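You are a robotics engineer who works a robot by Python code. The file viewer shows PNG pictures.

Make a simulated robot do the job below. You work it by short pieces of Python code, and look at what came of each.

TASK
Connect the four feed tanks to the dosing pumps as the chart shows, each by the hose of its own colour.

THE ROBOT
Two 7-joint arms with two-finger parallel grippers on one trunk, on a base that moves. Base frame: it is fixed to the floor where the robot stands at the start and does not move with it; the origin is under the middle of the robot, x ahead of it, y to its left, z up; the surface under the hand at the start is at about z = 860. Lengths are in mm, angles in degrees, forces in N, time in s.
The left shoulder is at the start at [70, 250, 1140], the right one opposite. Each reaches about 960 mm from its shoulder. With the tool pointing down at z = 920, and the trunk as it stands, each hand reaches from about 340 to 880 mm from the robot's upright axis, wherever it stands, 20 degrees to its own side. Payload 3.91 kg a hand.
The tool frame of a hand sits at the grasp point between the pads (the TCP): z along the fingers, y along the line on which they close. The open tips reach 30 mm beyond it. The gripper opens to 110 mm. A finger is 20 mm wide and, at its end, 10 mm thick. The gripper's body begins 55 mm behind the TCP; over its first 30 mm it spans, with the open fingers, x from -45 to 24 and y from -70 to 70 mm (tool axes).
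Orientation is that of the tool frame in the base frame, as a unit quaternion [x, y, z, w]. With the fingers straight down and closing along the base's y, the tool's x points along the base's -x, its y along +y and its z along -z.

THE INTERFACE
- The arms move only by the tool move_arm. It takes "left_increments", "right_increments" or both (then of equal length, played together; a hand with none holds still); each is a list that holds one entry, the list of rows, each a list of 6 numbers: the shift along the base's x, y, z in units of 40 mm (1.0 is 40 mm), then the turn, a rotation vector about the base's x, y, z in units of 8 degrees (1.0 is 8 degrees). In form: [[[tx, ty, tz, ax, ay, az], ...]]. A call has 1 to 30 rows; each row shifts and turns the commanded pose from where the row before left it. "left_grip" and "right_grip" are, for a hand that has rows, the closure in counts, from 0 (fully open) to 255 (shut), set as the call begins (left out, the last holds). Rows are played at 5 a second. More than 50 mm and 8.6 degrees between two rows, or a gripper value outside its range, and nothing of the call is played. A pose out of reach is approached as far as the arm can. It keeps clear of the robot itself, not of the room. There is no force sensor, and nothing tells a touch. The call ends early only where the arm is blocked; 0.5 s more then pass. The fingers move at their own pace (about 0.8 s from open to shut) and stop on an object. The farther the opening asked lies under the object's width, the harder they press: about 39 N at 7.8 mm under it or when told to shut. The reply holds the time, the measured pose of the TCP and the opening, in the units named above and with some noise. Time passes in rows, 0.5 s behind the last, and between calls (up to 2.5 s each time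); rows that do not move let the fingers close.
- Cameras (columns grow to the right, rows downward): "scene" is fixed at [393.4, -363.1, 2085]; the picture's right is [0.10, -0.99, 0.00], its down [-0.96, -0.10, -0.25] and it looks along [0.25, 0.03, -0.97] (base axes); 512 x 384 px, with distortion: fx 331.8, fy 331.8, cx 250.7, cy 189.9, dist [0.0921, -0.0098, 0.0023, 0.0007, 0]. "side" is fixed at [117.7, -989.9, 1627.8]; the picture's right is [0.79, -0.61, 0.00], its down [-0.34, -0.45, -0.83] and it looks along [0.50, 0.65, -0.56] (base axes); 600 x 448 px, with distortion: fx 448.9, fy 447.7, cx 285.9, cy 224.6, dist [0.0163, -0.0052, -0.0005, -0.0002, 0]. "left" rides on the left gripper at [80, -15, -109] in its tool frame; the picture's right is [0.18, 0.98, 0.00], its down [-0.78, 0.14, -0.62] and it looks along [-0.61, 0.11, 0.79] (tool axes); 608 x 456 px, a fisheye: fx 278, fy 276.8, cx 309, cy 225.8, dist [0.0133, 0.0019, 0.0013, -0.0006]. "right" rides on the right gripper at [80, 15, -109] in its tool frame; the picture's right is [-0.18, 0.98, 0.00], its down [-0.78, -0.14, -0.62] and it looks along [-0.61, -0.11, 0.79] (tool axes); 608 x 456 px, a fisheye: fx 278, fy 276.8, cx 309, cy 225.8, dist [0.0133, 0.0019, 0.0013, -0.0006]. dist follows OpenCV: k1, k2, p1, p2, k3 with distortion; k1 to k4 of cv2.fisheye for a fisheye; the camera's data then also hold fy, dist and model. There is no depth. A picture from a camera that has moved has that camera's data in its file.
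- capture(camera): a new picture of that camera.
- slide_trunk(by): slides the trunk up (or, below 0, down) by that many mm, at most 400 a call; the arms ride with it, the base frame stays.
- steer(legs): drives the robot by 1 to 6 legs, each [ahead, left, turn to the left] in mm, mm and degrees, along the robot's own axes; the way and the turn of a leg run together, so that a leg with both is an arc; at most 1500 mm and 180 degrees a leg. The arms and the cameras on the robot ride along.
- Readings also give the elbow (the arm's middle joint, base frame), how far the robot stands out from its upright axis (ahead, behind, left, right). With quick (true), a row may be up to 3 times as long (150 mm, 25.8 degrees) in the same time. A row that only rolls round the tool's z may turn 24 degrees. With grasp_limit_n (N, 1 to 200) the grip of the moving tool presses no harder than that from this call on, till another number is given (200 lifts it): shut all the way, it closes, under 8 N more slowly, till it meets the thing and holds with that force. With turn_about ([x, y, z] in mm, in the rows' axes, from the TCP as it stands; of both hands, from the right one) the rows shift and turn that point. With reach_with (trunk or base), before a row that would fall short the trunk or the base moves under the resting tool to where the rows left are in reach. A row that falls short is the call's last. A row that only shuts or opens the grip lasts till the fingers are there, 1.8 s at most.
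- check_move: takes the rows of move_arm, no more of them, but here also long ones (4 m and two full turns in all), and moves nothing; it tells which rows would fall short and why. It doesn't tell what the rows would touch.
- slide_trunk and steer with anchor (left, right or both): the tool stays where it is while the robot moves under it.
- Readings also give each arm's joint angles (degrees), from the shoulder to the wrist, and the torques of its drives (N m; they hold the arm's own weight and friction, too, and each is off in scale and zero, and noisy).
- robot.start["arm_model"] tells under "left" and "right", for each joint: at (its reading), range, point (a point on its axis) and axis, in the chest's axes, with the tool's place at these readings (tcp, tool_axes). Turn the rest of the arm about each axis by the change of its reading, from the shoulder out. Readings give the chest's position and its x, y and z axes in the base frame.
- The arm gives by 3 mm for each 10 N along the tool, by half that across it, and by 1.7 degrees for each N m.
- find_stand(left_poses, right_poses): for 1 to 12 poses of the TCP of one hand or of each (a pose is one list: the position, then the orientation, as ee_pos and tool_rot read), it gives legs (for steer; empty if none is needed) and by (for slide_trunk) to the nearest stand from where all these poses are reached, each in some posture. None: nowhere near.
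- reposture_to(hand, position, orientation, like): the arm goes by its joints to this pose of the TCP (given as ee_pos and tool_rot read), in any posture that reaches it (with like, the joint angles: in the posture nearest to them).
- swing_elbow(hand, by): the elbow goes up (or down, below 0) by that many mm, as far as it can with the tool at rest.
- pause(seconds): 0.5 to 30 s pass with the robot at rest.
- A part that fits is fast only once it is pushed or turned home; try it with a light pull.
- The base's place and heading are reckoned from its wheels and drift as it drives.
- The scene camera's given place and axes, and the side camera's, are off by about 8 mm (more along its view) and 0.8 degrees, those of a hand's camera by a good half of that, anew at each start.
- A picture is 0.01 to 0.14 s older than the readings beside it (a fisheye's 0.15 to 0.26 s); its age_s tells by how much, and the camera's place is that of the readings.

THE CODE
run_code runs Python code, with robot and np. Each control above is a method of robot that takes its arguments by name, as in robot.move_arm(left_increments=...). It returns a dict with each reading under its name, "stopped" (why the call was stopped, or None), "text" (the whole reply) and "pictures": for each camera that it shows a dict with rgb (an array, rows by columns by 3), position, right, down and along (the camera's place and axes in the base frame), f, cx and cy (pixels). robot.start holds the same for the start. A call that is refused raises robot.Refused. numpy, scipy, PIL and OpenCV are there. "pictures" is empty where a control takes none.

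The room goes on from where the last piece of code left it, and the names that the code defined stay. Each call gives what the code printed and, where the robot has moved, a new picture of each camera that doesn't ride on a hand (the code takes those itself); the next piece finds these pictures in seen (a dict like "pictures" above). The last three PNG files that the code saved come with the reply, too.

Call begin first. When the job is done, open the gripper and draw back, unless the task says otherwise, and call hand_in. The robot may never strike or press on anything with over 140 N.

Request:
begin()

```text
The code runs in /workdir/runs/start0.
time_s: 0.0
left_ee_pos: [501.5, -29.1, 1353.7]
left_tool_rot: [0.001, 1.0, 0.001, 0.0]
left_finger_gap: 110.0
left_joint angles: [126.2, 8.0, -77.8, 71.0, -58.8, 115.1, -105.8]
left_joint torques: [18.45, 1.95, 8.02, -3.34, 0.08, -0.05, -0.03]
left_elbow: [387.2, 286.9, 1379.5]
right_ee_pos: [430.5, -386.6, 1280.4]
right_tool_rot: [0.001, 1.0, 0.001, -0.001]
right_finger_gap: 109.8
right_joint angles: [-5.6, 127.6, 32.9, 104.1, -46.8, 100.8, -148.4]
right_joint torques: [12.57, 13.07, 7.17, -6.07, -0.07, -0.01, 0.21]
right_elbow: [112.1, -560.2, 1391.0]
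trunk travel left (down, up): [-575.0, 365.0]
robot x, y, heading: [-2.7, -0.0, 0.4]
stands out: [549.0, 290.0, 362.0, 650.0]
chest position: [3.4, -2.1, 1139.3]
chest axes: [[1.0, 0.0, -0.0031], [0.0, 1.0, 0.0015], [0.0031, -0.0015, 1.0]]
at 0 s; pictures: scene, side
```

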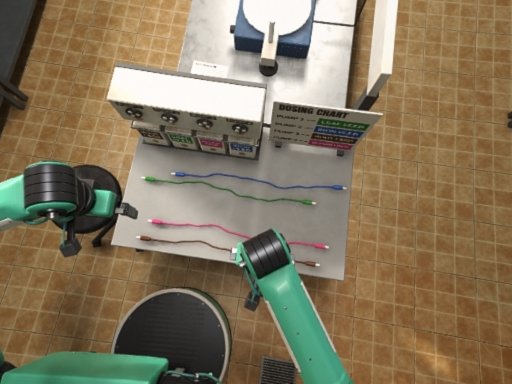

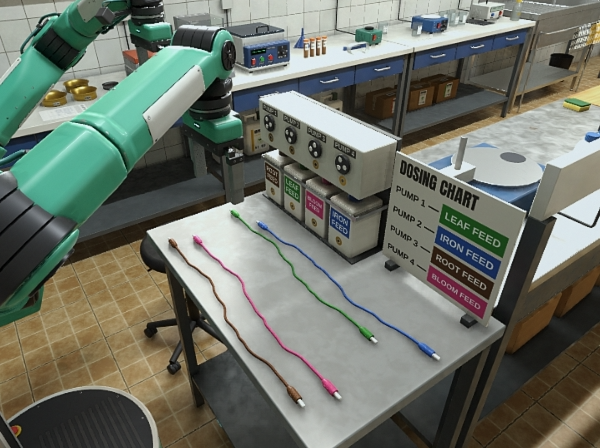

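```python
from PIL import Image
import cv2, json
print(robot.start.keys())
print(robot.start["arm_model"])
def save(img,name,crop=None,s=1):
    a=img
    if crop is not None:
        a=a[crop[1]:crop[3],crop[0]:crop[2]]
    im=Image.fromarray(a)
    if s!=1: im=im.resize((int(im.width*s),int(im.height*s)),Image.LANCZOS)
    im.save(name)
P=robot.start["pictures"]
for k,v in P.items(): print(k,{a:b for a,b in v.items() if a!='rgb'})
save(P['side']['rgb'],'side.png',(140,70,540,420),3)
l=robot.capture(camera='left'); r=robot.capture(camera='right')
print(l['text'])
print({a:b for a,b in l['pictures']['left'].items() if a!='rgb'})
save(l['pictures']['left']['rgb'],'l.png',None,2)
save(r['pictures']['right']['rgb'],'r.png',None,2)
```

```text
dict_keys(['stopped', 'text', 'time_s', 'left_ee_pos', 'left_tool_rot', 'left_finger_gap', 'left_joint angles', 'left_joint torques', 'left_elbow', 'right_ee_pos', 'right_tool_rot', 'right_finger_gap', 'right_joint angles', 'right_joint torques', 'right_elbow', 'trunk travel left (down, up)', 'robot x, y, heading', 'stands out', 'chest position', 'chest axes', 'pictures', 'arm_model'])
{'left': {'at': [126.18, 7.96, -77.84, 71.04, -58.77, 115.13, -105.83], 'range': [[-66.0, 170.0], [-23.0, 147.0], [-147.0, 147.0], [2.0, 144.0], [-164.0, 164.0], [-115.0, 115.0], [-172.0, 172.0]], 'point': [[66.4, 176.1, 0.3], [66.4, 251.7, 0.2], [162.2, 268.4, 70.6], [385.2, 288.1, 239.9], [429.3, 194.0, 300.1], [490.7, -24.9, 407.9], [491.1, -25.0, 352.9]], 'axis': [[0.0, -1.0, 0.0015], [-0.5928, 0.0012, 0.8054], [-0.7976, -0.1394, -0.5869], [0.603, -0.2098, -0.7697], [-0.2441, 0.87, -0.4284], [0.9621, 0.2728, 0.0057], [-0.0066, 0.0024, 1.0]], 'slides': [False, False, False, False, False, False, False], 'tcp': [491.9, -25.3, 217.9], 'tool_axes': [[-1.0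, -0.0001, -0.0066], [-0.0001, 1.0, -0.0024], [0.0066, -0.0024, -1.0]]}, 'right': {'at': [-5.58, 127.57, 32.9, 104.12, -46.81, 100.75, -148.44], 'range': [[-66.0, 170.0], [-23.0, 147.0], [-147.0, 147.0], [2.0, 144.0], [-164.0, 164.0], [-115.0, 115.0], [-172.0, 172.0]], 'point': [[66.4, -172.7, 0.8], [66.4, -248.3, 0.9], [73.3, -343.3, 73.9], [106.9, -558.4, 251.1], [211.3, -511.2, 287.2], [421.6, -381.6, 335.0], [421.9, -381.7, 280.0]], 'axis': [[0.0, -1.0, 0.0015], [-0.9956, 0.0001, 0.0942], [0.0574, -0.7917, 0.6081], [-0.478, 0.513, 0.713], [0.836, 0.5148, 0.1901], [-0.5237, 0.8519, -0.0041], [0.0052, -0.0016, -1.0]], 'slides': [False, False, False, False, False, False, False], 'tcp': [422.6, -381.9, 145.0], 'tool_axes': [[-1.0, -0.0003, -0.0052], [-0.0003, 1.0, -0.0016], [0.0052, -0.0016, -1.0]]}}
scene {'position': array([ 393.4, -363.1, 2085. ]), 'right': array([ 0.1011, -0.9949,  0.    ]), 'down': array([-0.9628, -0.0979, -0.2517]), 'along': array([ 0.2505,  0.0255, -0.9678]), 'f': 331.8, 'cx': 250.7, 'cy': 189.9, 'fy': 331.8, 'dist': array([ 0.0921, -0.0098,  0.0023,  0.0007,  0.    ]), 'model': 'radial', 'age_s': 0.096}
right {'position': array([ 350.1, -371.9, 1389.5]), 'right': array([ 1.775e-01,  9.841e-01, -4.000e-04]), 'down': array([ 0.7769, -0.1398,  0.614 ]), 'along': array([ 0.6042, -0.1093, -0.7893]), 'f': 278.0, 'cx': 309.0, 'cy': 225.8, 'fy': 276.8, 'dist': array([ 0.0133,  0.0019,  0.0013, -0.0006]), 'model': 'fisheye', 'age_s': 0.226}
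left {'position': array([ 420. ,  -44.6, 1462.8]), 'right': array([-0.1802,  0.9837,  0.0017]), 'down': array([0.7752, 0.1408, 0.6159]), 'along': array([ 0.6056,  0.1123, -0.7878]), 'f': 278.0, 'cx': 309.0, 'cy': 225.8, 'fy': 276.8, 'dist': array([ 0.0133,  0.0019,  0.0013, -0.0006]), 'model': 'fisheye', 'age_s': 0.235}
side {'position': array([ 117.7, -989.9, 1627.8]), 'right': array([ 0.7915, -0.6112,  0.    ]), 'down': array([-0.3443, -0.4459, -0.8262]), 'along': array([ 0.5049,  0.6539, -0.5634]), 'f': 448.9, 'cx': 285.9, 'cy': 224.6, 'fy': 447.7, 'dist': array([ 0.0163, -0.0052, -0.0005, -0.0002,  0.    ]), 'model': 'radial', 'age_s': 0.1}
taken
{'position': array([ 420. ,  -44.6, 1462.8]), 'right': array([-0.1802,  0.9837,  0.0017]), 'down': array([0.7752, 0.1408, 0.6159]), 'along': array([ 0.6056,  0.1123, -0.7878]), 'f': 278.0, 'cx': 309.0, 'cy': 225.8, 'fy': 276.8, 'dist': array([ 0.0133,  0.0019,  0.0013, -0.0006]), 'model': 'fisheye', 'age_s': 0.235}
at 0 s; pictures: side.png, l.png, r.png
```

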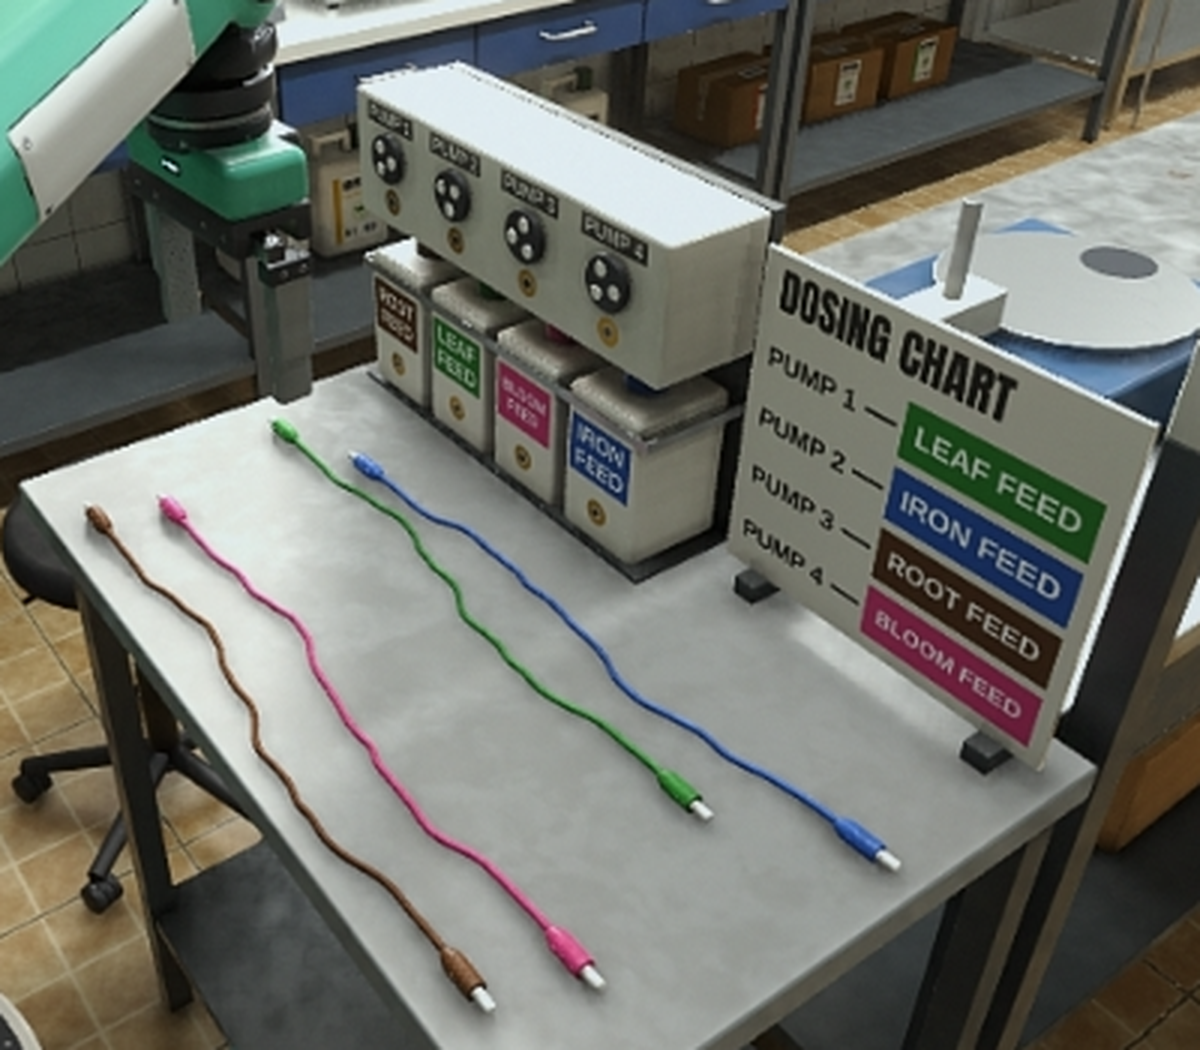

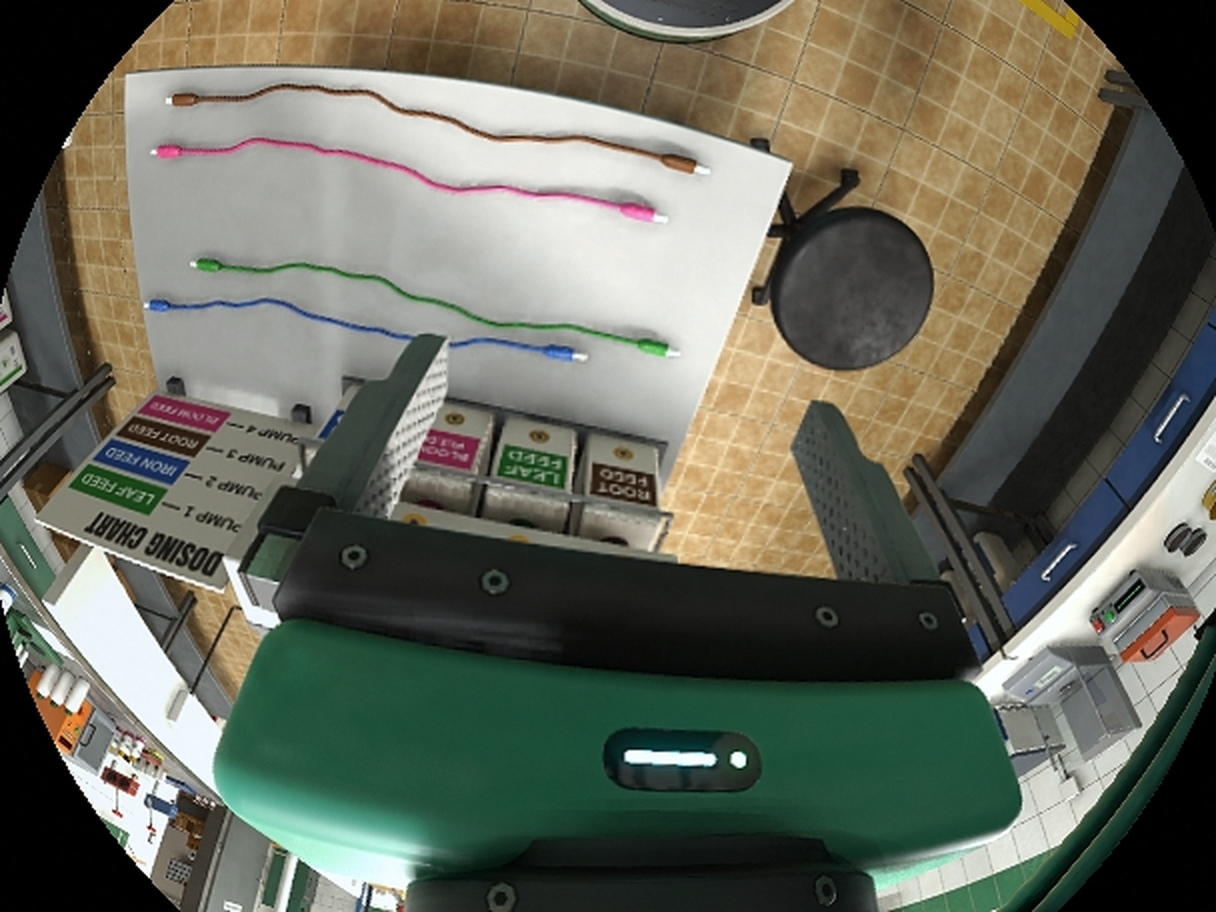

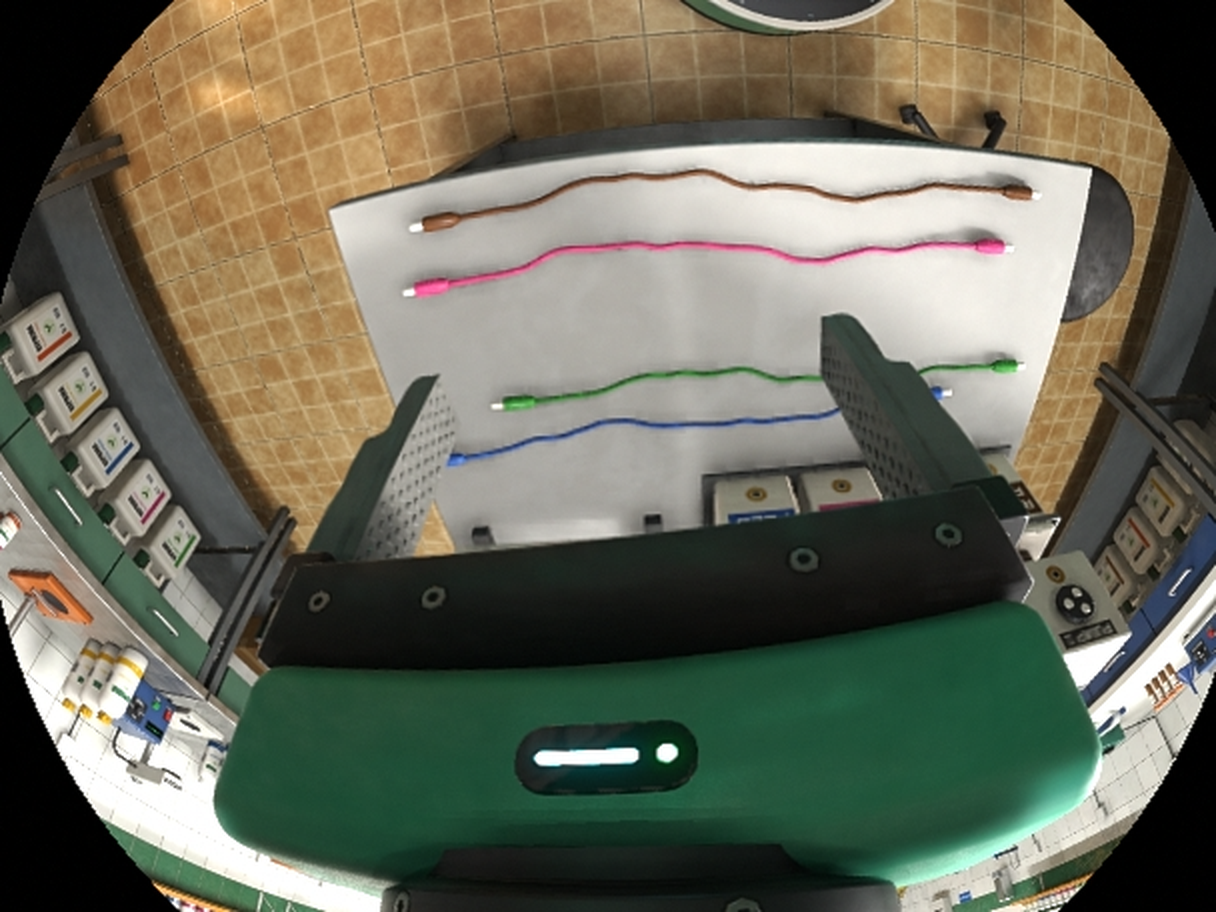

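```python
from scipy.spatial.transform import Rotation as Rot
np.set_printoptions(precision=2,suppress=True,linewidth=160)
def camR(c):
    R=np.array([c['right'],c['down'],c['along']],float).T
    u,s,vt=np.linalg.svd(R); return u@vt
def K(c): return np.array([[c['f'],0,c['cx']],[0,c['fy'],c['cy']],[0,0,1.]])
def ray(c,uv):
    p=np.array(uv,float).reshape(1,1,2)
    if c['model']=='fisheye':
        x=(uv[0]-c['cx'])/c['f']; y=(uv[1]-c['cy'])/c['fy']; td=np.hypot(x,y); k=c['dist']; t=td
        for i in range(20):
            t=td/(1+k[0]*t**2+k[1]*t**4+k[2]*t**6+k[3]*t**8)
        d=np.array([np.sin(t)*x/max(td,1e-9),np.sin(t)*y/max(td,1e-9),np.cos(t)])
    else:
        n=cv2.undistortPoints(p,K(c),np.array(c['dist']))[0,0]; d=np.array([n[0],n[1],1.]); d/=np.linalg.norm(d)
    return np.array(c['position'],float),camR(c)@d
def proj(c,X):
    X=np.atleast_2d(np.array(X,float)); q=(X-c['position'])@camR(c)
    if c['model']=='fisheye':
        r=np.hypot(q[:,0],q[:,1]); t=np.arctan2(r,q[:,2]); k=c['dist']
        td=t*(1+k[0]*t**2+k[1]*t**4+k[2]*t**6+k[3]*t**8)
        o=np.c_[c['f']*td*q[:,0]/np.maximum(r,1e-9)+c['cx'],c['fy']*td*q[:,1]/np.maximum(r,1e-9)+c['cy']]
    else:
        o=cv2.projectPoints(q,np.zeros(3),np.zeros(3),K(c),np.array(c['dist']))[0][:,0]
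    return o[0] if len(o)==1 else o
def onz(c,uv,z):
    o,d=ray(c,uv); return o+d*(z-o[2])/d[2]
def tri(obs):
    A=np.zeros((3,3));b=np.zeros(3)
    for c,uv in obs:
        o,d=ray(c,uv); M=np.eye(3)-np.outer(d,d); A+=M;b+=M@o
    X=np.linalg.solve(A,b)
    return X,[np.round(proj(c,X)-np.array(uv),1).tolist() for c,uv in obs]
S=P['side']; C=P['scene']; L0=l['pictures']['left']; R0=r['pictures']['right']
def sd(x,y): return (140+(x+.5)/3-.5,70+(y+.5)/3-.5)
def h(x,y): return ((x+.5)/2-.5,(y+.5)/2-.5)
pts={'brownR':[sd(461,972),h(183,100),h(441,221)],'pinkR':[sd(568,950),h(169,152),h(431,288)],'greenR':[sd(680,788),h(207,265),h(519,403)],
'brownL':[sd(99,519),h(680,163),h(1018,192)],'pinkL':[sd(173,510),h(638,212),h(990,246)],'greenL':[sd(285,431),h(653,348),h(1005,366)],
'blueR':[sd(858,840),h(158,306),None],'blueL':[sd(368,467),h(558,353),None],
'iron':[sd(597,513),None,h(757,494)],'bloom':[sd(523,458),h(454,419),h(841,486)],'leaf':[sd(458,408),h(539,436),None],'root':[sd(398,362),h(627,454),None],'p4':[sd(608,331),h(417,521),h(1055,574)],
'tabR':[None,h(125,74),h(329,209)],'tabL':[sd(20,484),h(792,163),h(1092,168)]}
for k,v in pts.items():
    print(k,*tri([(c,u) for c,u in zip([S,L0,R0],v) if u is not None]))
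save(C['rgb'],'scene.png',(100,40,400,300),4)
```

```text
brownR [ 451.01 -569.15  855.79] [[-4.0, 2.2], [-0.2, 0.1], [-0.0, 4.2]]
pinkR [ 517.41 -600.7   855.34] [[-3.5, 2.7], [-0.7, 0.4], [0.8, 3.4]]
greenR [ 675.   -549.01  858.09] [[-3.6, 2.8], [0.1, 0.9], [-0.6, 3.4]]
brownL [489.98  37.11 856.71] [[-2.4, -0.4], [1.0, -1.2], [-2.5, 3.5]]
pinkL [552.89   4.61 857.19] [[-2.1, -0.2], [1.1, -1.2], [-2.3, 3.4]]
greenL [714.48  56.21 858.31] [[-1.6, -0.2], [1.3, -1.2], [-2.1, 2.8]]
blueR [ 743.94 -661.95  860.48] [[-1.8, 1.7], [-0.6, 1.8]]
blueL [745.3  -59.39 860.7 ] [[-0.2, 0.2], [-0.1, 0.3]]
iron [ 844.95 -281.98  881.75] [[-1.4, 1.9], [0.3, 2.6]]
bloom [ 842.23 -177.63  892.13] [[-1.7, 0.9], [0.9, -0.2], [-1.4, 2.6]]
leaf [852.4  -68.57 893.6 ] [[-0.5, 0.5], [-0.2, 0.8]]
root [861.72  48.14 892.18] [[-0.3, 0.3], [-0.2, 0.6]]
p4 [ 802.19 -157.69 1109.36] [[-43.8, -23.0], [4.1, -1.1], [-67.2, 16.1]]
tabR [ 400.23 -695.19  833.46] [[0.4, -1.3], [0.0, 1.6]]
tabL [459.74 159.3  844.98] [[-2.6, -1.0], [1.1, -1.4], [-3.1, 3.3]]
at 0 s; pictures: scene.png
```

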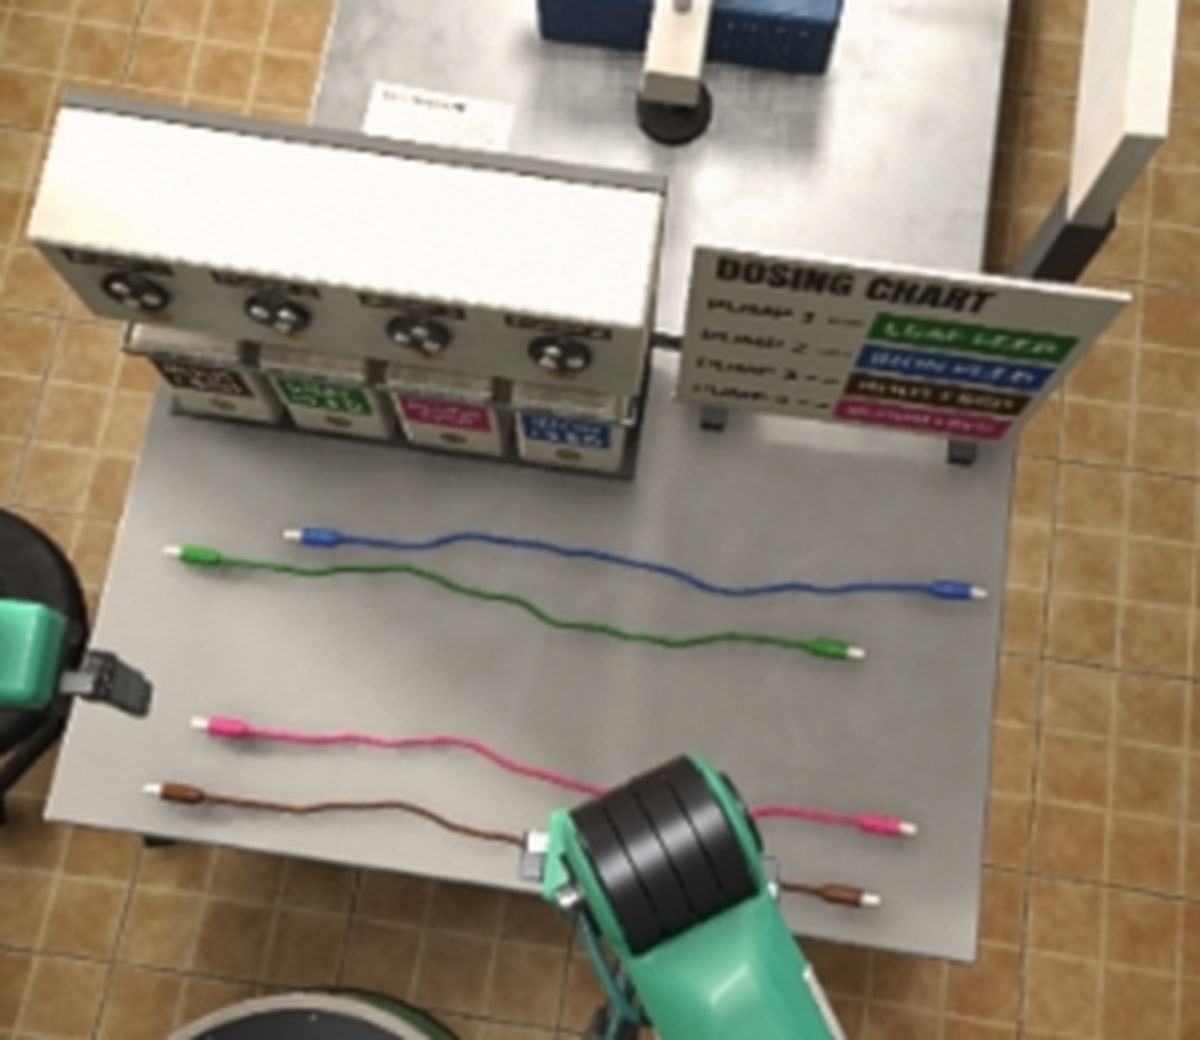

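```python
st={k:v for k,v in robot.start.items()}
def upd(r):
    global st
    for k,v in r.items():
        if k not in('pictures',): st[k]=v
    return r
def pose(hd): return np.array(st[hd+'_ee_pos'],float),Rot.from_quat(st[hd+'_tool_rot'])
RD=Rot.from_matrix(np.diag([-1.,1,-1]))
def ori(yaw,tilt,roll=0): return Rot.from_euler('z',yaw,degrees=True)*Rot.from_euler('y',-tilt,degrees=True)*RD*Rot.from_euler('z',roll,degrees=True)
def mkrows(p0,R0_,p1,R1,mm=30,deg=6,n=None):
    dp=np.array(p1,float)-p0; rv=np.degrees((R1*R0_.inv()).as_rotvec())
    if n is None: n=max(1,int(np.ceil(max(np.linalg.norm(dp)/mm,np.linalg.norm(rv)/deg))))
    return [list(map(float,np.r_[dp/n/40,rv/n/8]))]*n
def path_rows(hd,wps,mm=30,deg=6,start=None):
    p,R=pose(hd) if start is None else start; rows=[]
    for q,Q in wps:
        if Q is None: Q=R
        rows+=mkrows(p,R,q,Q,mm,deg); p,R=np.array(q,float),Q
    return rows
def chk(hd,wps):
    p,R=pose(hd); rows=[]
    for q,Q in wps:
        if Q is None: Q=R
        rows+=mkrows(p,R,q,Q,n=1); p,R=np.array(q,float),Q
    r=robot.check_move(**{hd+'_increments':[rows]}); return r['text']
print(chk('right',[((560,-300,1100),ori(10,45)),((620,-230,1000),ori(0,50))]))
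print(chk('left',[((560,50,1150),ori(-10,45)),((620,0,1000),ori(0,50))]))
print(l.keys())
```

```text
every row is in reach
every row is in reach
dict_keys(['stopped', 'text', 'taken', 'pictures'])
at 0 s; pictures: scene, side
```

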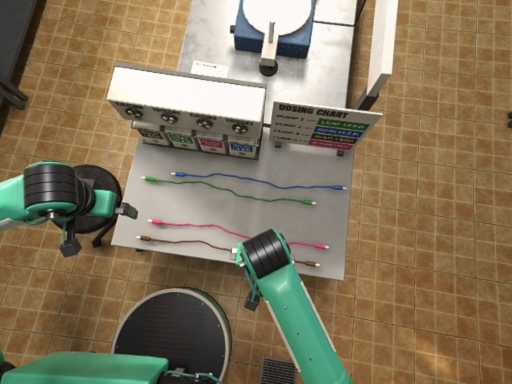

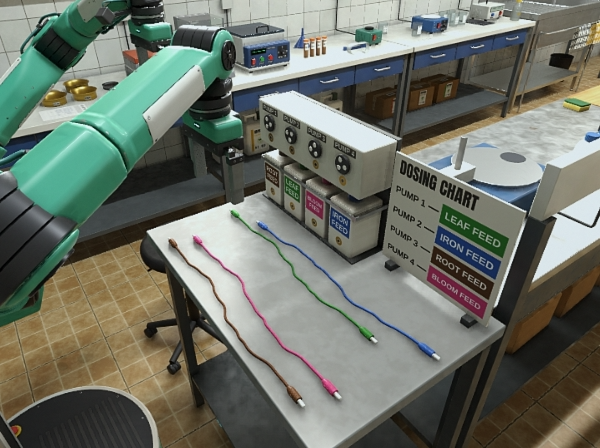

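```python
def play(hd,rows,grip=None,**kw):
    r=None
    for i in range(0,len(rows),30):
        a={hd+'_increments':[rows[i:i+30]]}
        if grip is not None: a[hd+'_grip']=int(grip)
        r=upd(robot.move_arm(**a,**kw))
        if r['stopped']: print('STOPPED',r['stopped']); break
    return r
def go(hd,wps,mm=30,deg=6,grip=None,**kw):
    r=play(hd,path_rows(hd,wps,mm,deg),grip,**kw)
    p,R=pose(hd); q,Q=wps[-1]
    print(hd,'at',p,'err',p-np.array(q),'rot err',None if Q is None else np.degrees((R*Q.inv()).as_rotvec()),'gap',st[hd+'_finger_gap'])
    return r
def cap(c):
    return robot.capture(camera=c)['pictures'][c]
def rot180(a): return np.ascontiguousarray(a[::-1,::-1])
r=go('right',[((560,-300,1130),ori(10,45)),((640,-260,1050),ori(10,60))])
print(r['text'])
r=go('left',[((560,50,1200),ori(-10,40)),((640,30,1050),ori(-15,60))])
print(r['text'])
R1=cap('right');L1=cap('left')
save(rot180(R1['rgb']),'r.png',None,2);save(rot180(L1['rgb']),'l.png',None,2)
```

```text
right at [ 639.7 -258.6 1050.5] err [-0.3  1.4  0.5] rot err [ 0.04 -0.29  0.08] gap 109.8
time_s: 3.0
left_ee_pos: [500.9, -28.2, 1355.6]
left_tool_rot: [0.001, 1.0, 0.001, 0.0]
left_finger_gap: 110.0
left_joint angles: [126.3, 8.0, -77.8, 71.1, -58.7, 115.2, -105.8]
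left_joint torques: [18.03, 1.72, 7.55, -3.73, -0.02, -0.07, -0.04]
left_elbow: [387.2, 286.9, 1379.5]
right_ee_pos: [639.7, -258.6, 1050.5]
right_tool_rot: [-0.076, 0.861, 0.044, 0.5]
right_finger_gap: 109.8
right_joint angles: [-49.2, 127.5, 41.0, 122.6, -148.5, 41.9, -86.1]
right_joint torques: [19.78, 6.83, 8.39, -2.97, -0.65, -0.08, 0.27]
right_elbow: [272.7, -560.5, 1291.9]
right joints allow a turn about the tool's z of: [270.0, -110.0]
trunk travel left (down, up): [-575.0, 365.0]
robot x, y, heading: [-2.7, -0.0, 0.4]
stands out: [681.0, 290.0, 363.0, 646.0]
chest position: [3.5, -1.8, 1139.1]
chest axes: [[1.0, 0.0, -0.0032], [0.0001, 1.0, 0.0012], [0.0032, -0.0012, 1.0]]
left at [ 640.9   31.6 1048.6] err [ 0.9  1.6 -1.4] rot err [0.04 0.25 0.28] gap 110.0
time_s: 6.8
left_ee_pos: [640.9, 31.6, 1048.6]
left_tool_rot: [0.111, 0.86, -0.064, 0.494]
left_finger_gap: 110.0
left_joint angles: [105.3, 29.4, -106.5, 115.6, -144.5, 64.8, -88.5]
left_joint torques: [20.04, -1.41, 10.9, -0.49, -0.61, -0.12, -0.05]
left_elbow: [418.3, 429.1, 1231.1]
right_ee_pos: [640.7, -257.6, 1049.7]
right_tool_rot: [-0.076, 0.861, 0.043, 0.5]
right_finger_gap: 109.8
right_joint angles: [-49.7, 127.4, 41.1, 122.6, -149.1, 41.9, -85.9]
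right_joint torques: [20.84, 6.99, 8.47, -2.61, -0.59, 0.02, 0.24]
right_elbow: [272.0, -556.7, 1291.2]
left joints allow a turn about the tool's z of: [130.0, -310.0]
trunk travel left (down, up): [-575.0, 365.0]
robot x, y, heading: [-2.7, -0.0, 0.4]
stands out: [688.0, 290.0, 504.0, 646.0]
chest position: [3.9, -1.0, 1140.7]
chest axes: [[1.0, 0.0, -0.0038], [0.0, 1.0, 0.0008], [0.0038, -0.0008, 1.0]]
at 7 s; pictures: scene, side, r.png, l.png
```

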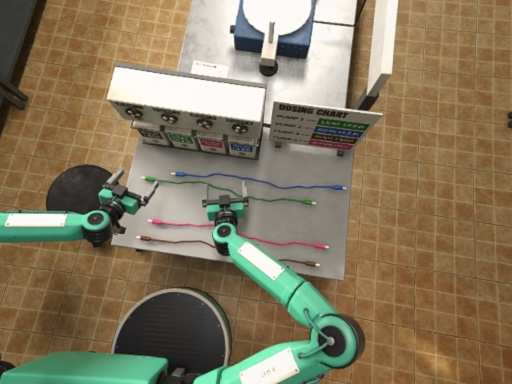

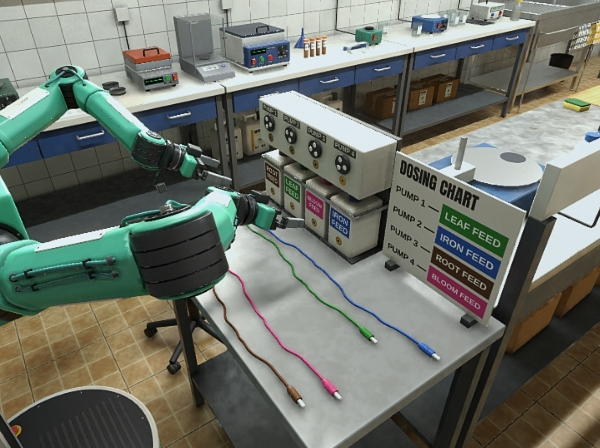

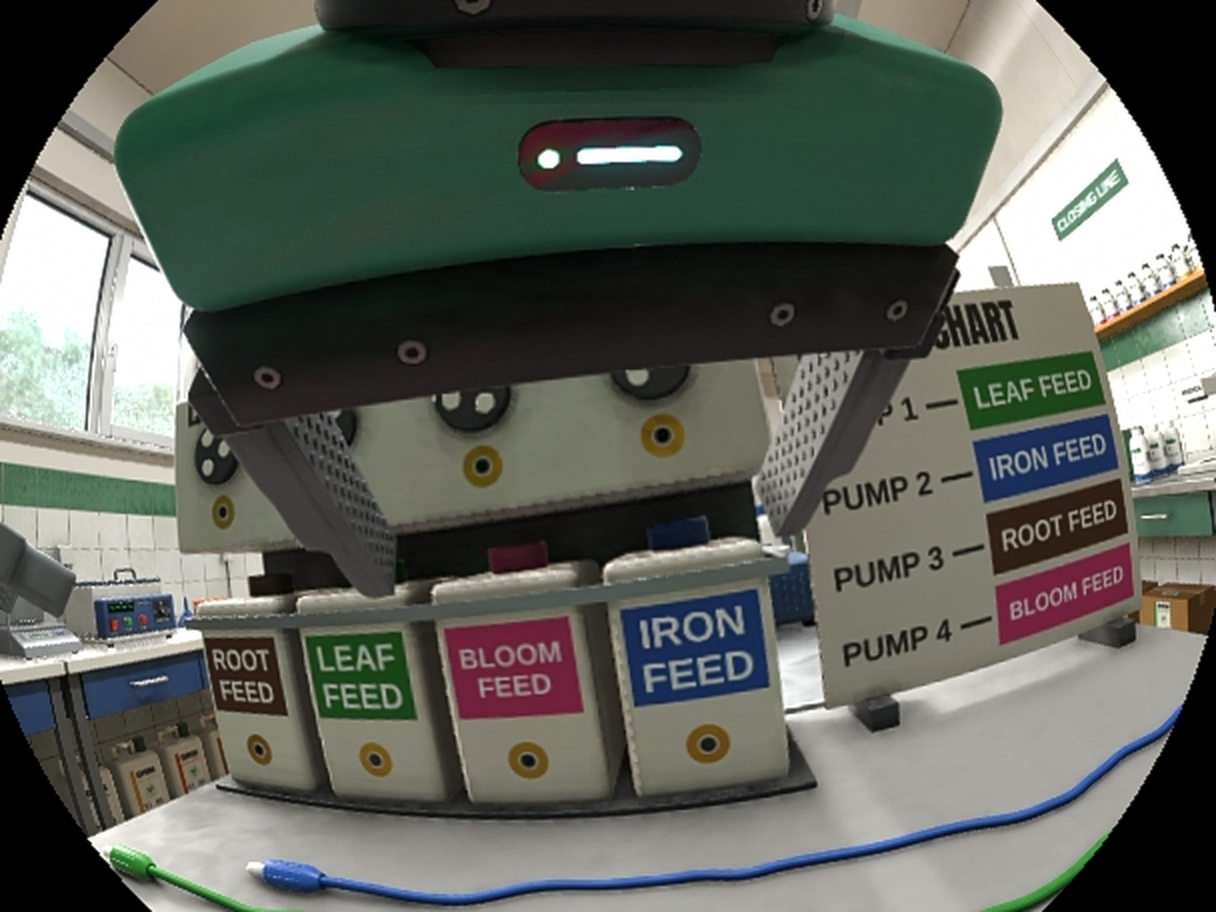

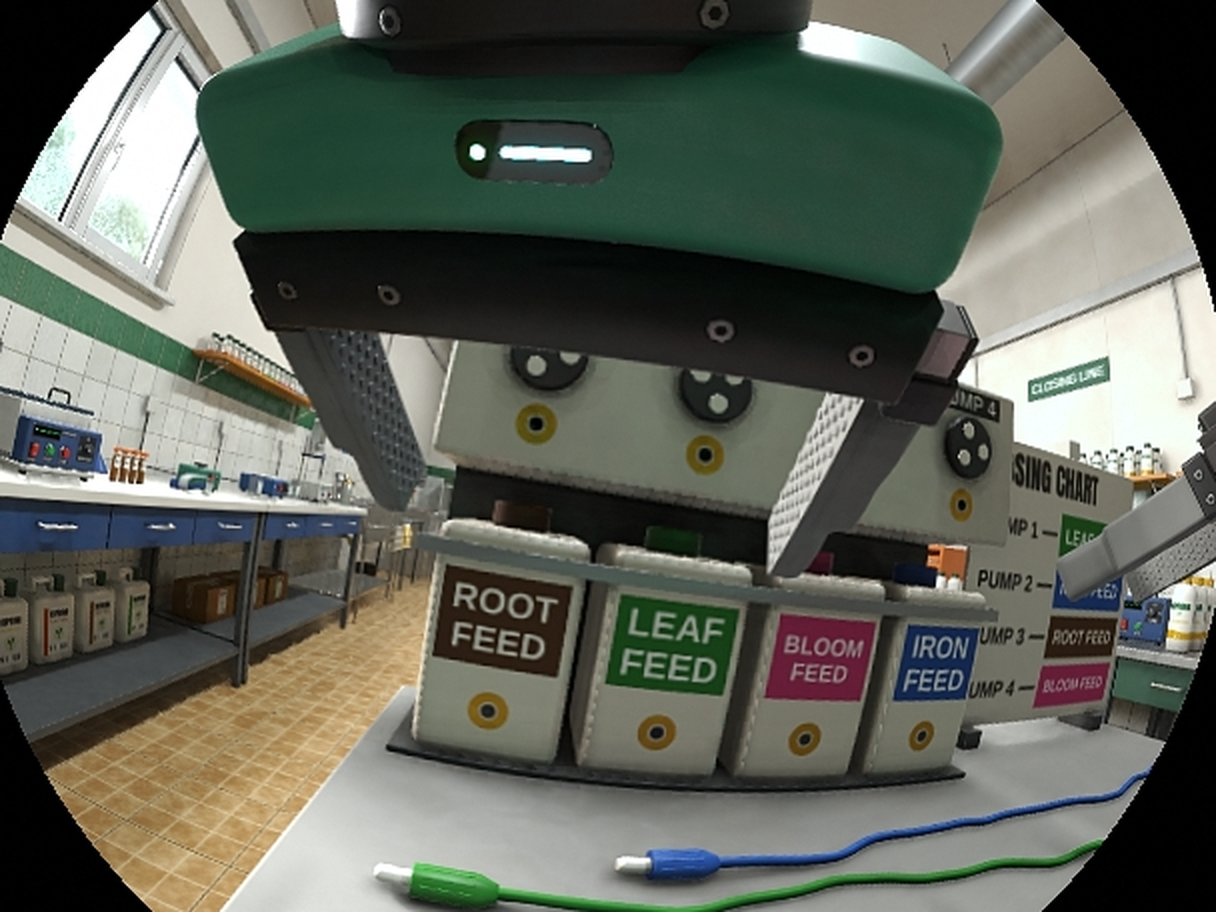

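```python
def hr(x,y): return (607-((x+.5)/2-.5),455-((y+.5)/2-.5))
g={'root':[hr(259,749),hr(488,711)],'leaf':[hr(375,760),hr(657,733)],'bloom':[hr(528,761),hr(805,739)],'iron':[hr(708,745),hr(921,736)],
'p1':[hr(223,512),hr(536,424)],'p4':[hr(662,435),hr(961,505)],'p2':[None,hr(705,455)],'p3':[hr(482,467),None]}
PORT={}
for k,v in g.items():
    o=[(c,u) for c,u in zip([R1,L1],v) if u is not None]
    if len(o)>1:
        X,e=tri(o); PORT[k]=X; print(k,X,e)
PORT['p2']=PORT['p1']*2/3+PORT['p4']/3; PORT['p3']=PORT['p1']/3+PORT['p4']*2/3
print(proj(L1,PORT['p2']),g['p2'],proj(R1,PORT['p3']),g['p3'])
for k,v in {'railL':[hr(186,622),hr(413,540)],'railR':[hr(787,565),hr(997,613)],'plateL':[hr(217,787),hr(387,746)],'plateR':[hr(818,784),hr(964,773)],'boxBL':[hr(181,551),hr(435,451)],'boxBR':[hr(773,470),hr(1007,545)],'blueTip':[hr(250,868),hr(617,865)],'blueRear':[hr(326,880),hr(721,862)]}.items():
    print(k,*tri(list(zip([R1,L1],v))))
def rect(c,O,U,V,w,hh,res):
    us=np.arange(-w,w+1e-6,res); vs=np.arange(-hh,hh+1e-6,res)
    uu,vv=np.meshgrid(us,vs); X=np.array(O)+uu.reshape(-1,1)*np.array(U)+vv.reshape(-1,1)*np.array(V)
    p=proj(c,X).astype(np.float32)
    return cv2.remap(c['rgb'],p[:,0].reshape(uu.shape),p[:,1].reshape(uu.shape),cv2.INTER_CUBIC),uu,vv
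d=PORT['iron']-PORT['root']; print(np.degrees(np.arctan2(d[0],-d[1])),np.linalg.norm(d)/3)
UY=d/np.linalg.norm(d); UY[2]=0
im=np.vstack([np.hstack([rect(c,PORT[k],UY,(0,0,-1),25,25,.25)[0] for k in ks]) for c in (R1,L1) for ks in (['p1','p2','p3','p4'],['root','leaf','bloom','iron'])])
save(im,'a.png')
```

```text
root [841.43  42.78 904.9 ] [[0.1, 3.8], [0.4, -4.7]]
leaf [836.98 -65.12 902.79] [[0.3, 4.2], [0.2, -4.4]]
bloom [ 833.11 -174.51  901.04] [[0.5, 4.4], [-0.1, -3.9]]
iron [ 829.17 -285.09  898.88] [[0.8, 4.2], [-0.2, -3.2]]
p1 [ 839.71   41.   1087.31] [[0.5, 2.4], [0.5, -3.1]]
p4 [ 829.5  -286.31 1086.08] [[0.4, 2.4], [0.3, -1.8]]
[253.71 224.73] [None, (254.75, 227.75)] [365.42 225.05] [(366.25, 221.75), None]
railL [ 844.31  102.77 1005.14] [[0.3, 2.6], [0.5, -3.5]]
railR [ 826.08 -345.62 1000.72] [[0.9, 4.5], [0.1, -3.2]]
plateL [841.67 103.44 867.14] [[-0.0, 4.4], [0.6, -5.7]]
plateR [ 824.99 -349.1   859.24] [[1.1, 4.6], [-0.5, -3.4]]
boxBL [ 844.28   98.71 1061.76] [[0.3, 1.8], [0.4, -2.5]]
boxBR [ 826.12 -347.   1057.3 ] [[1.0, 4.8], [0.4, -3.4]]
blueTip [733.26 -23.42 869.39] [[-0.3, 5.0], [-0.1, -6.0]]
blueRear [734.2  -77.26 869.56] [[-0.1, 5.0], [-0.3, -5.3]]
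-2.1417830509849356 109.38620806786604
at 7 s; pictures: a.png
```

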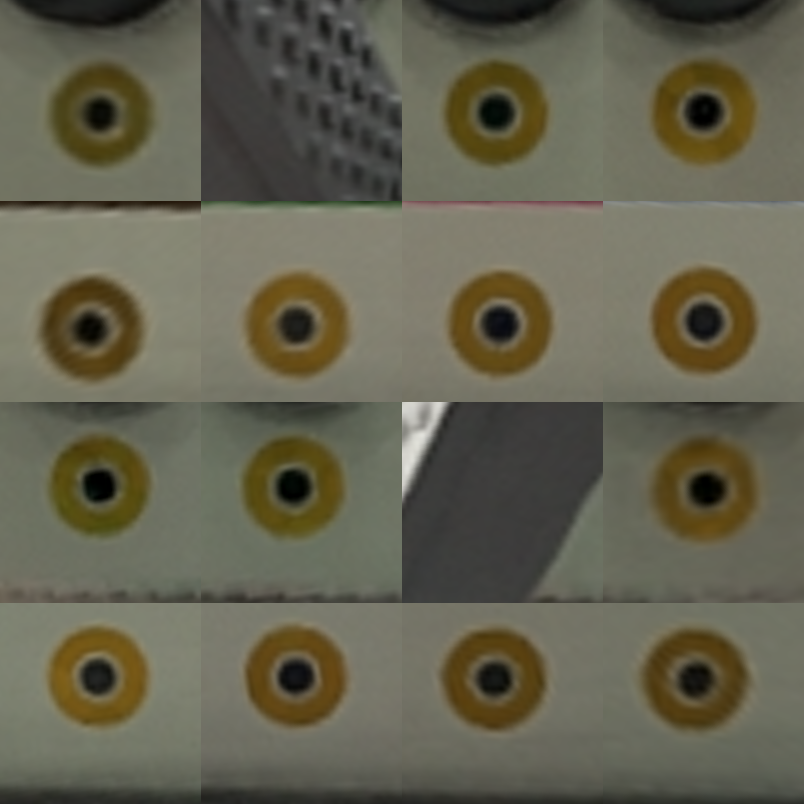

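```python
from scipy import ndimage as ndi
CAL={'left':np.zeros(6),'right':np.zeros(6)}
def corr(c,dl):
    R=camR(c); c2=dict(c); c2['position']=np.array(c['position'])+R@dl[:3]
    R2=R@Rot.from_rotvec(np.radians(dl[3:])).as_matrix()
    c2['right'],c2['down'],c2['along']=R2[:,0],R2[:,1],R2[:,2]; return c2
def ring(c,X,win=30):
    res=.25
    im,uu,vv=rect(c,X,UY,(0,0,-1),win,win,res); f=im.astype(float)
    y=((f[...,0]+f[...,1])/2-f[...,2])/(f.sum(2)/3+10)
    m=(y>0.45)&(f[...,0]>f[...,1]*0.85)&(f[...,1]>f[...,0]*0.55)
    m=ndi.binary_fill_holes(ndi.binary_closing(m,iterations=2)); lab,n=ndi.label(m)
    best=None
    for i in range(1,n+1):
        b=lab==i; a=b.sum()*res*res
        if not 400<a<680: continue
        cu,cv=uu[b].mean(),vv[b].mean(); ev=np.linalg.eigvalsh(np.cov(uu[b],vv[b]))
        rr=np.hypot(uu[b]-cu,vv[b]-cv).max()
        if ev[1]/ev[0]<1.25 and rr<np.sqrt(a/np.pi)*1.12: best=(cu,cv,np.sqrt(a/np.pi))
    if best is None: return None
    Y=np.array(X)+best[0]*UY+best[1]*np.array([0,0,-1.])
    return proj(c,Y),Y,best[2]
VIEWS=[]
def addview(hd,c=None):
    if c is None: c=cap(hd)
    cc=corr(c,CAL[hd]); o={}
    for k,X in PORT.items():
        q=proj(cc,X)
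        if not(10<q[0]<598 and 10<q[1]<446): continue
        d=ring(cc,X)
        if d is not None: o[k]=d[0]
    VIEWS.append((hd,c,o)); print('  view',hd,list(o))
    return c
addview('right',R1);addview('left',L1)
go('left',[((560,250,1150),ori(-10,45))])
vs=[((700,-200,1000),ori(5,60)),((700,-150,1080),ori(0,55,35)),((700,-200,1080),ori(0,55,-40)),((680,-300,1120),ori(35,45)),((700,-120,1130),ori(-15,40)),((740,-230,960),ori(0,45)),((620,-150,1150),ori(10,50))]
print(chk('right',vs))
```

```text
view right ['root', 'leaf', 'bloom', 'iron', 'p1', 'p4', 'p3']
  view left ['root', 'leaf', 'bloom', 'iron', 'p1', 'p4', 'p2']
left at [ 558.2  249.8 1152.4] err [-1.8 -0.2  2.4] rot err [-0.3  -0.43 -0.16] gap 110.0
right hand would fall short: row 4, 5, 6 (row 4: joint 1, 7 at its end (1 is at the shoulder); short by 7.0 mm and 2.0 degrees; another posture of the arm reaches the last pose; with reach_with the robot looks for a place from which the rows are in reach)
at 10 s; pictures: scene, side
```

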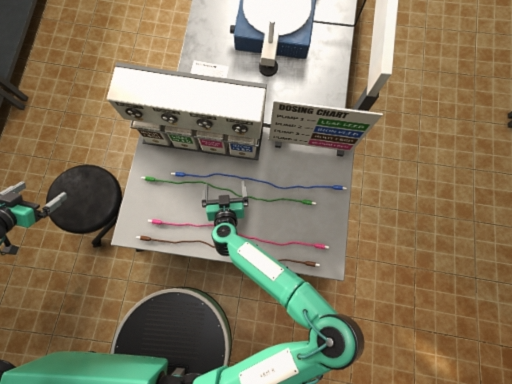

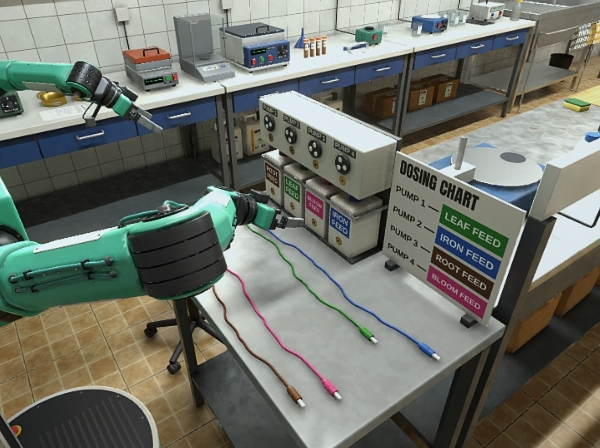

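```python
from scipy.optimize import least_squares
AM=robot.start['arm_model']
def fk(hd,q,chest=None):
    m=AM[hd]; R=np.eye(3); t=np.zeros(3); pts=[]
    for i in range(7):
        a=np.array(m['axis'][i]); a/=np.linalg.norm(a); p=np.array(m['point'][i])
        pts.append(R@p+t)
        Ri=Rot.from_rotvec(a*np.radians(q[i]-m['at'][i])).as_matrix()
        t=t+R@(p-Ri@p); R=R@Ri
    cp=np.array(st['chest position']) if chest is None else np.array(chest); CA=np.array(st['chest axes']).T
    T=np.array(m['tool_axes']).T
    return cp+CA@(R@np.array(m['tcp'])+t),Rot.from_matrix(CA@R@T),[cp+CA@p for p in pts]
for hd in('left','right'):
    p,R,pts=fk(hd,st[hd+'_joint angles']); print(p,pose(hd)[0],np.degrees((R*pose(hd)[1].inv()).as_rotvec()),pts[3],st[hd+'_elbow'],st[hd+'_joint angles'])
def ik(hd,p,R,q0,w=0.03,chest=None):
    rg=np.array(AM[hd]['range']); mid=rg.mean(1); hw=(rg[:,1]-rg[:,0])/2
    def f(q):
        a,B,_=fk(hd,q,chest); return np.r_[a-p,3*np.degrees((B*R.inv()).as_rotvec()),w*30*((q-mid)/hw)**3]
    s=least_squares(f,np.clip(q0,rg[:,0]+1,rg[:,1]-1),bounds=(rg[:,0],rg[:,1]),max_nfev=60)
    return s.x,np.linalg.norm(s.fun[:6]),np.minimum(s.x-rg[:,0],rg[:,1]-s.x).min()
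rng=np.random.default_rng(0)
def iks(hd,p,R,n=12):
    rg=np.array(AM[hd]['range']); out=[]
    for i in range(n):
        q,e,m=ik(hd,np.array(p,float),R,rng.uniform(rg[:,0],rg[:,1]))
        if e<2 and not any(np.abs(q-o[0]).max()<15 for o in out): out.append((q,e,m))
    for q,e,m in sorted(out,key=lambda o:-o[2]): print('  ',q.round(),round(m),'elbow',fk(hd,q)[2][3].round())
for hd,p,R in [('right',(800,-280,925),ori(-2,30)),('right',(800,40,925),ori(-2,30)),('right',(800,-170,1110),ori(-2,30)),('right',(675,-540,885),ori(-90,30)),('right',(450,-560,885),ori(-90,30)),('right',(735,-50,885),ori(90,30)),('left',(800,-280,925),ori(-2,30)),('left',(800,40,925),ori(-2,30)),('left',(710,50,885),ori(90,30)),('left',(490,30,885),ori(90,30))]:
    print(hd,p); iks(hd,p,R,8)
```

```text
[ 552.61  250.52 1153.98] [ 558.2  249.8 1152.4] [-0.07 -0.22  0.09] [ 237.05  595.8  1251.53] [235.7, 595.9, 1250.7] [125.6, 62.3, -104.6, 126.9, -105.0, 67.8, -120.3]
[ 636.29 -256.62 1052.11] [ 641.  -257.8 1049.3] [-0.03 -0.35  0.15] [ 271.52 -558.29 1294.07] [271.4, -560.0, 1292.2] [-49.2, 127.6, 41.0, 122.5, -148.4, 41.8, -86.2]
right (800, -280, 925)
   [  90.   38.  -98.   74. -109.   60. -135.] 37 elbow [ 398. -478. 1136.]
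   [  80.   37.  -80.   74. -118.   68. -139.] 33 elbow [ 394. -478. 1083.]
   [ 101.   35. -117.   74.   82.  -51.   48.] 30 elbow [ 403. -464. 1193.]
   [111. -23. 138.  74. -97. -38. -49.] 0 elbow [ 423. -106. 1258.]
right (800, 40, 925)
   [ 83.   2. -85.  55.  57. -73.  59.] 25 elbow [ 467. -241. 1094.]
   [  91.    1. -100.   55. -110.   66. -117.] 24 elbow [ 469. -238. 1139.]
   [ 72.  -2. -62.  55.  36. -82.  50.] 21 elbow [ 452. -220. 1027.]
right (800, -170, 1110)
   [ 106.   26.  -97.   70.  -98.   74. -132.] 40 elbow [ 424. -406. 1239.]
   [ 92.  25. -72.  70.  64. -87.  44.] 28 elbow [ 440. -399. 1161.]
right (675, -540, 885)
   [ 79.  53. -85.  73.  57. -95. 111.] 20 elbow [ 323. -555. 1090.]
   [  77.   52.  -83.   73. -125.   96.  -70.] 19 elbow [ 323. -555. 1084.]
   [ 54.  -5.  41.  73. -60. -92.  45.] 18 elbow [ 403. -230.  919.]
   [-66. 142.  27.  73.  96. -65. 118.] 0 elbow [ 368. -490. 1253.]
   [-66. 142.  27.  73. -84.  65. -62.] 0 elbow [ 368. -490. 1253.]
right (450, -560, 885)
   [ 66.  83. -79. 115.  57. -97. 123.] 18 elbow [ 133. -644. 1116.]
   [ 51.  82. -62. 115.  56. -99. 122.] 16 elbow [ 130. -644. 1102.]
   [113. -13. 130. 115. -98. -21.  -3.] 10 elbow [ 436. -177. 1282.]
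right (735, -50, 885)
   [ 79.  21. -83.  62. 104. -69. -54.] 44 elbow [ 444. -373. 1069.]
left (800, -280, 925)
left (800, 40, 925)
   [ 82.  13. -84.  65.  58. -72.  53.] 36 elbow [ 460.  321. 1087.]
left (710, 50, 885)
   [  95.   -3. -119.   51.  -86.   94.  -38.] 20 elbow [ 467.  210. 1163.]
left (490, 30, 885)
   [ 103.    4. -118.   99.  -80.   92.   -1.] 23 elbow [ 461.  263. 1220.]
at 10 s; pictures: none, as the robot has not moved
```

```python
print(chk('right',[((520,-450,1250),ori(0,30))]))
go('right',[((520,-450,1250),ori(0,30))])
q,e,m=ik('right',np.array([540,-430,1230.]),ori(0,35),[100,60,-98,110,-109,70,-135]); print(q,e,m)
try:
    r=upd(robot.reposture_to(hand='right',position=[540,-430,1230],orientation=list(map(float,ori(0,35).as_quat())),like=list(map(float,q))))
    print(r['text'])
except robot.Refused as ex: print('refused',ex)
```

```text
every row is in reach
right at [ 518.1 -451.7 1252.6] err [-1.9 -1.7  2.6] rot err [ 0.19 -0.27  0.17] gap 109.8
[ 117.36   74.56  -81.99  110.35  -91.62   91.3  -144.33] 0.0029704476496972203 23.704370985128477
refused it found no way there; nothing moved
at 13 s; pictures: scene, side
```

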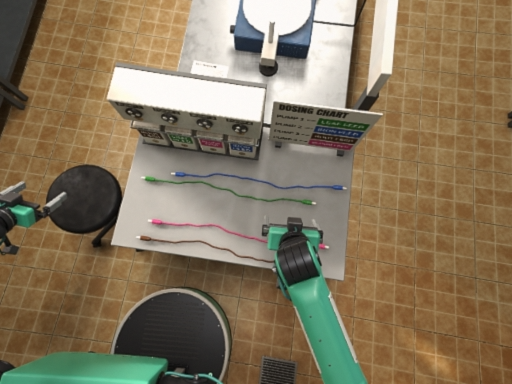

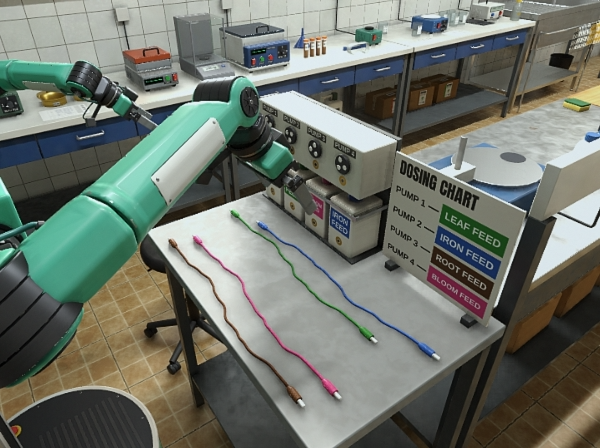

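```python
q0=np.array(st['right_joint angles']); print(q0)
for s in np.linspace(0,1,9):
    p,R,pts=fk('right',q0+(q-q0)*s); print(s,(q0+(q-q0)*s).round(),p.round(),R.apply([0,0,1]),pts[3].round())
```

```text
[  -0.4  117.8   24.   107.3  -69.4   74.1 -152.7]
0.0 [  -0.  118.   24.  107.  -69.   74. -153.] [ 514. -450. 1254.] [ 0.51  0.   -0.86] [  89. -599. 1333.]
0.125 [  14.  112.   11.  108.  -72.   76. -152.] [ 486. -507. 1248.] [ 0.53 -0.01 -0.85] [  50. -618. 1296.]
0.25 [  29.  107.   -2.  108.  -75.   78. -151.] [ 468. -542. 1228.] [ 0.55  0.01 -0.84] [  31. -632. 1251.]
0.375 [  44.  102.  -16.  108.  -78.   81. -150.] [ 464. -555. 1205.] [ 0.55  0.05 -0.83] [  32. -642. 1207.]
0.5 [  58.   96.  -29.  109.  -81.   83. -149.] [ 474. -548. 1186.] [ 0.55  0.1  -0.83] [  50. -648. 1172.]
0.625 [  73.   91.  -42.  109.  -83.   85. -147.] [ 493. -525. 1178.] [ 0.55  0.13 -0.82] [  82. -649. 1152.]
0.75 [  88.   85.  -55.  110.  -86.   87. -146.] [ 513. -494. 1183.] [ 0.55  0.13 -0.83] [ 119. -647. 1149.]
0.875 [ 103.   80.  -69.  110.  -89.   89. -145.] [ 530. -460. 1202.] [ 0.55  0.09 -0.83] [ 154. -640. 1166.]
1.0 [ 117.   75.  -82.  110.  -92.   91. -144.] [ 540. -430. 1230.] [ 0.57  0.   -0.82] [ 180. -630. 1200.]
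at 13 s; pictures: none, as the robot has not moved
```

```python
def repost(hd,qq):
    p,R,_=fk(hd,qq)
    r=upd(robot.reposture_to(hand=hd,position=list(map(float,p)),orientation=list(map(float,R.as_quat())),like=list(map(float,qq))))
    print(r['stopped'],st[hd+'_joint angles'],st[hd+'_ee_pos'])
repost('right',q0+(q-q0)*.55); repost('right',q)
vs=[((700,-200,1000),ori(5,60)),((700,-150,1080),ori(0,55,35)),((700,-200,1080),ori(0,55,-35)),((680,-300,1120),ori(30,45)),((700,-120,1130),ori(-15,40)),((740,-230,960),ori(0,45)),((620,-150,1150),ori(10,50))]
print(chk('right',vs))
```

```text
None [56.9, 95.1, -27.1, 109.4, -80.8, 83.0, -147.9] [481.2, -540.4, 1181.3]
None [117.1, 74.8, -81.4, 111.4, -91.6, 91.7, -143.5] [539.2, -429.6, 1227.9]
every row is in reach
at 19 s; pictures: scene, side
```

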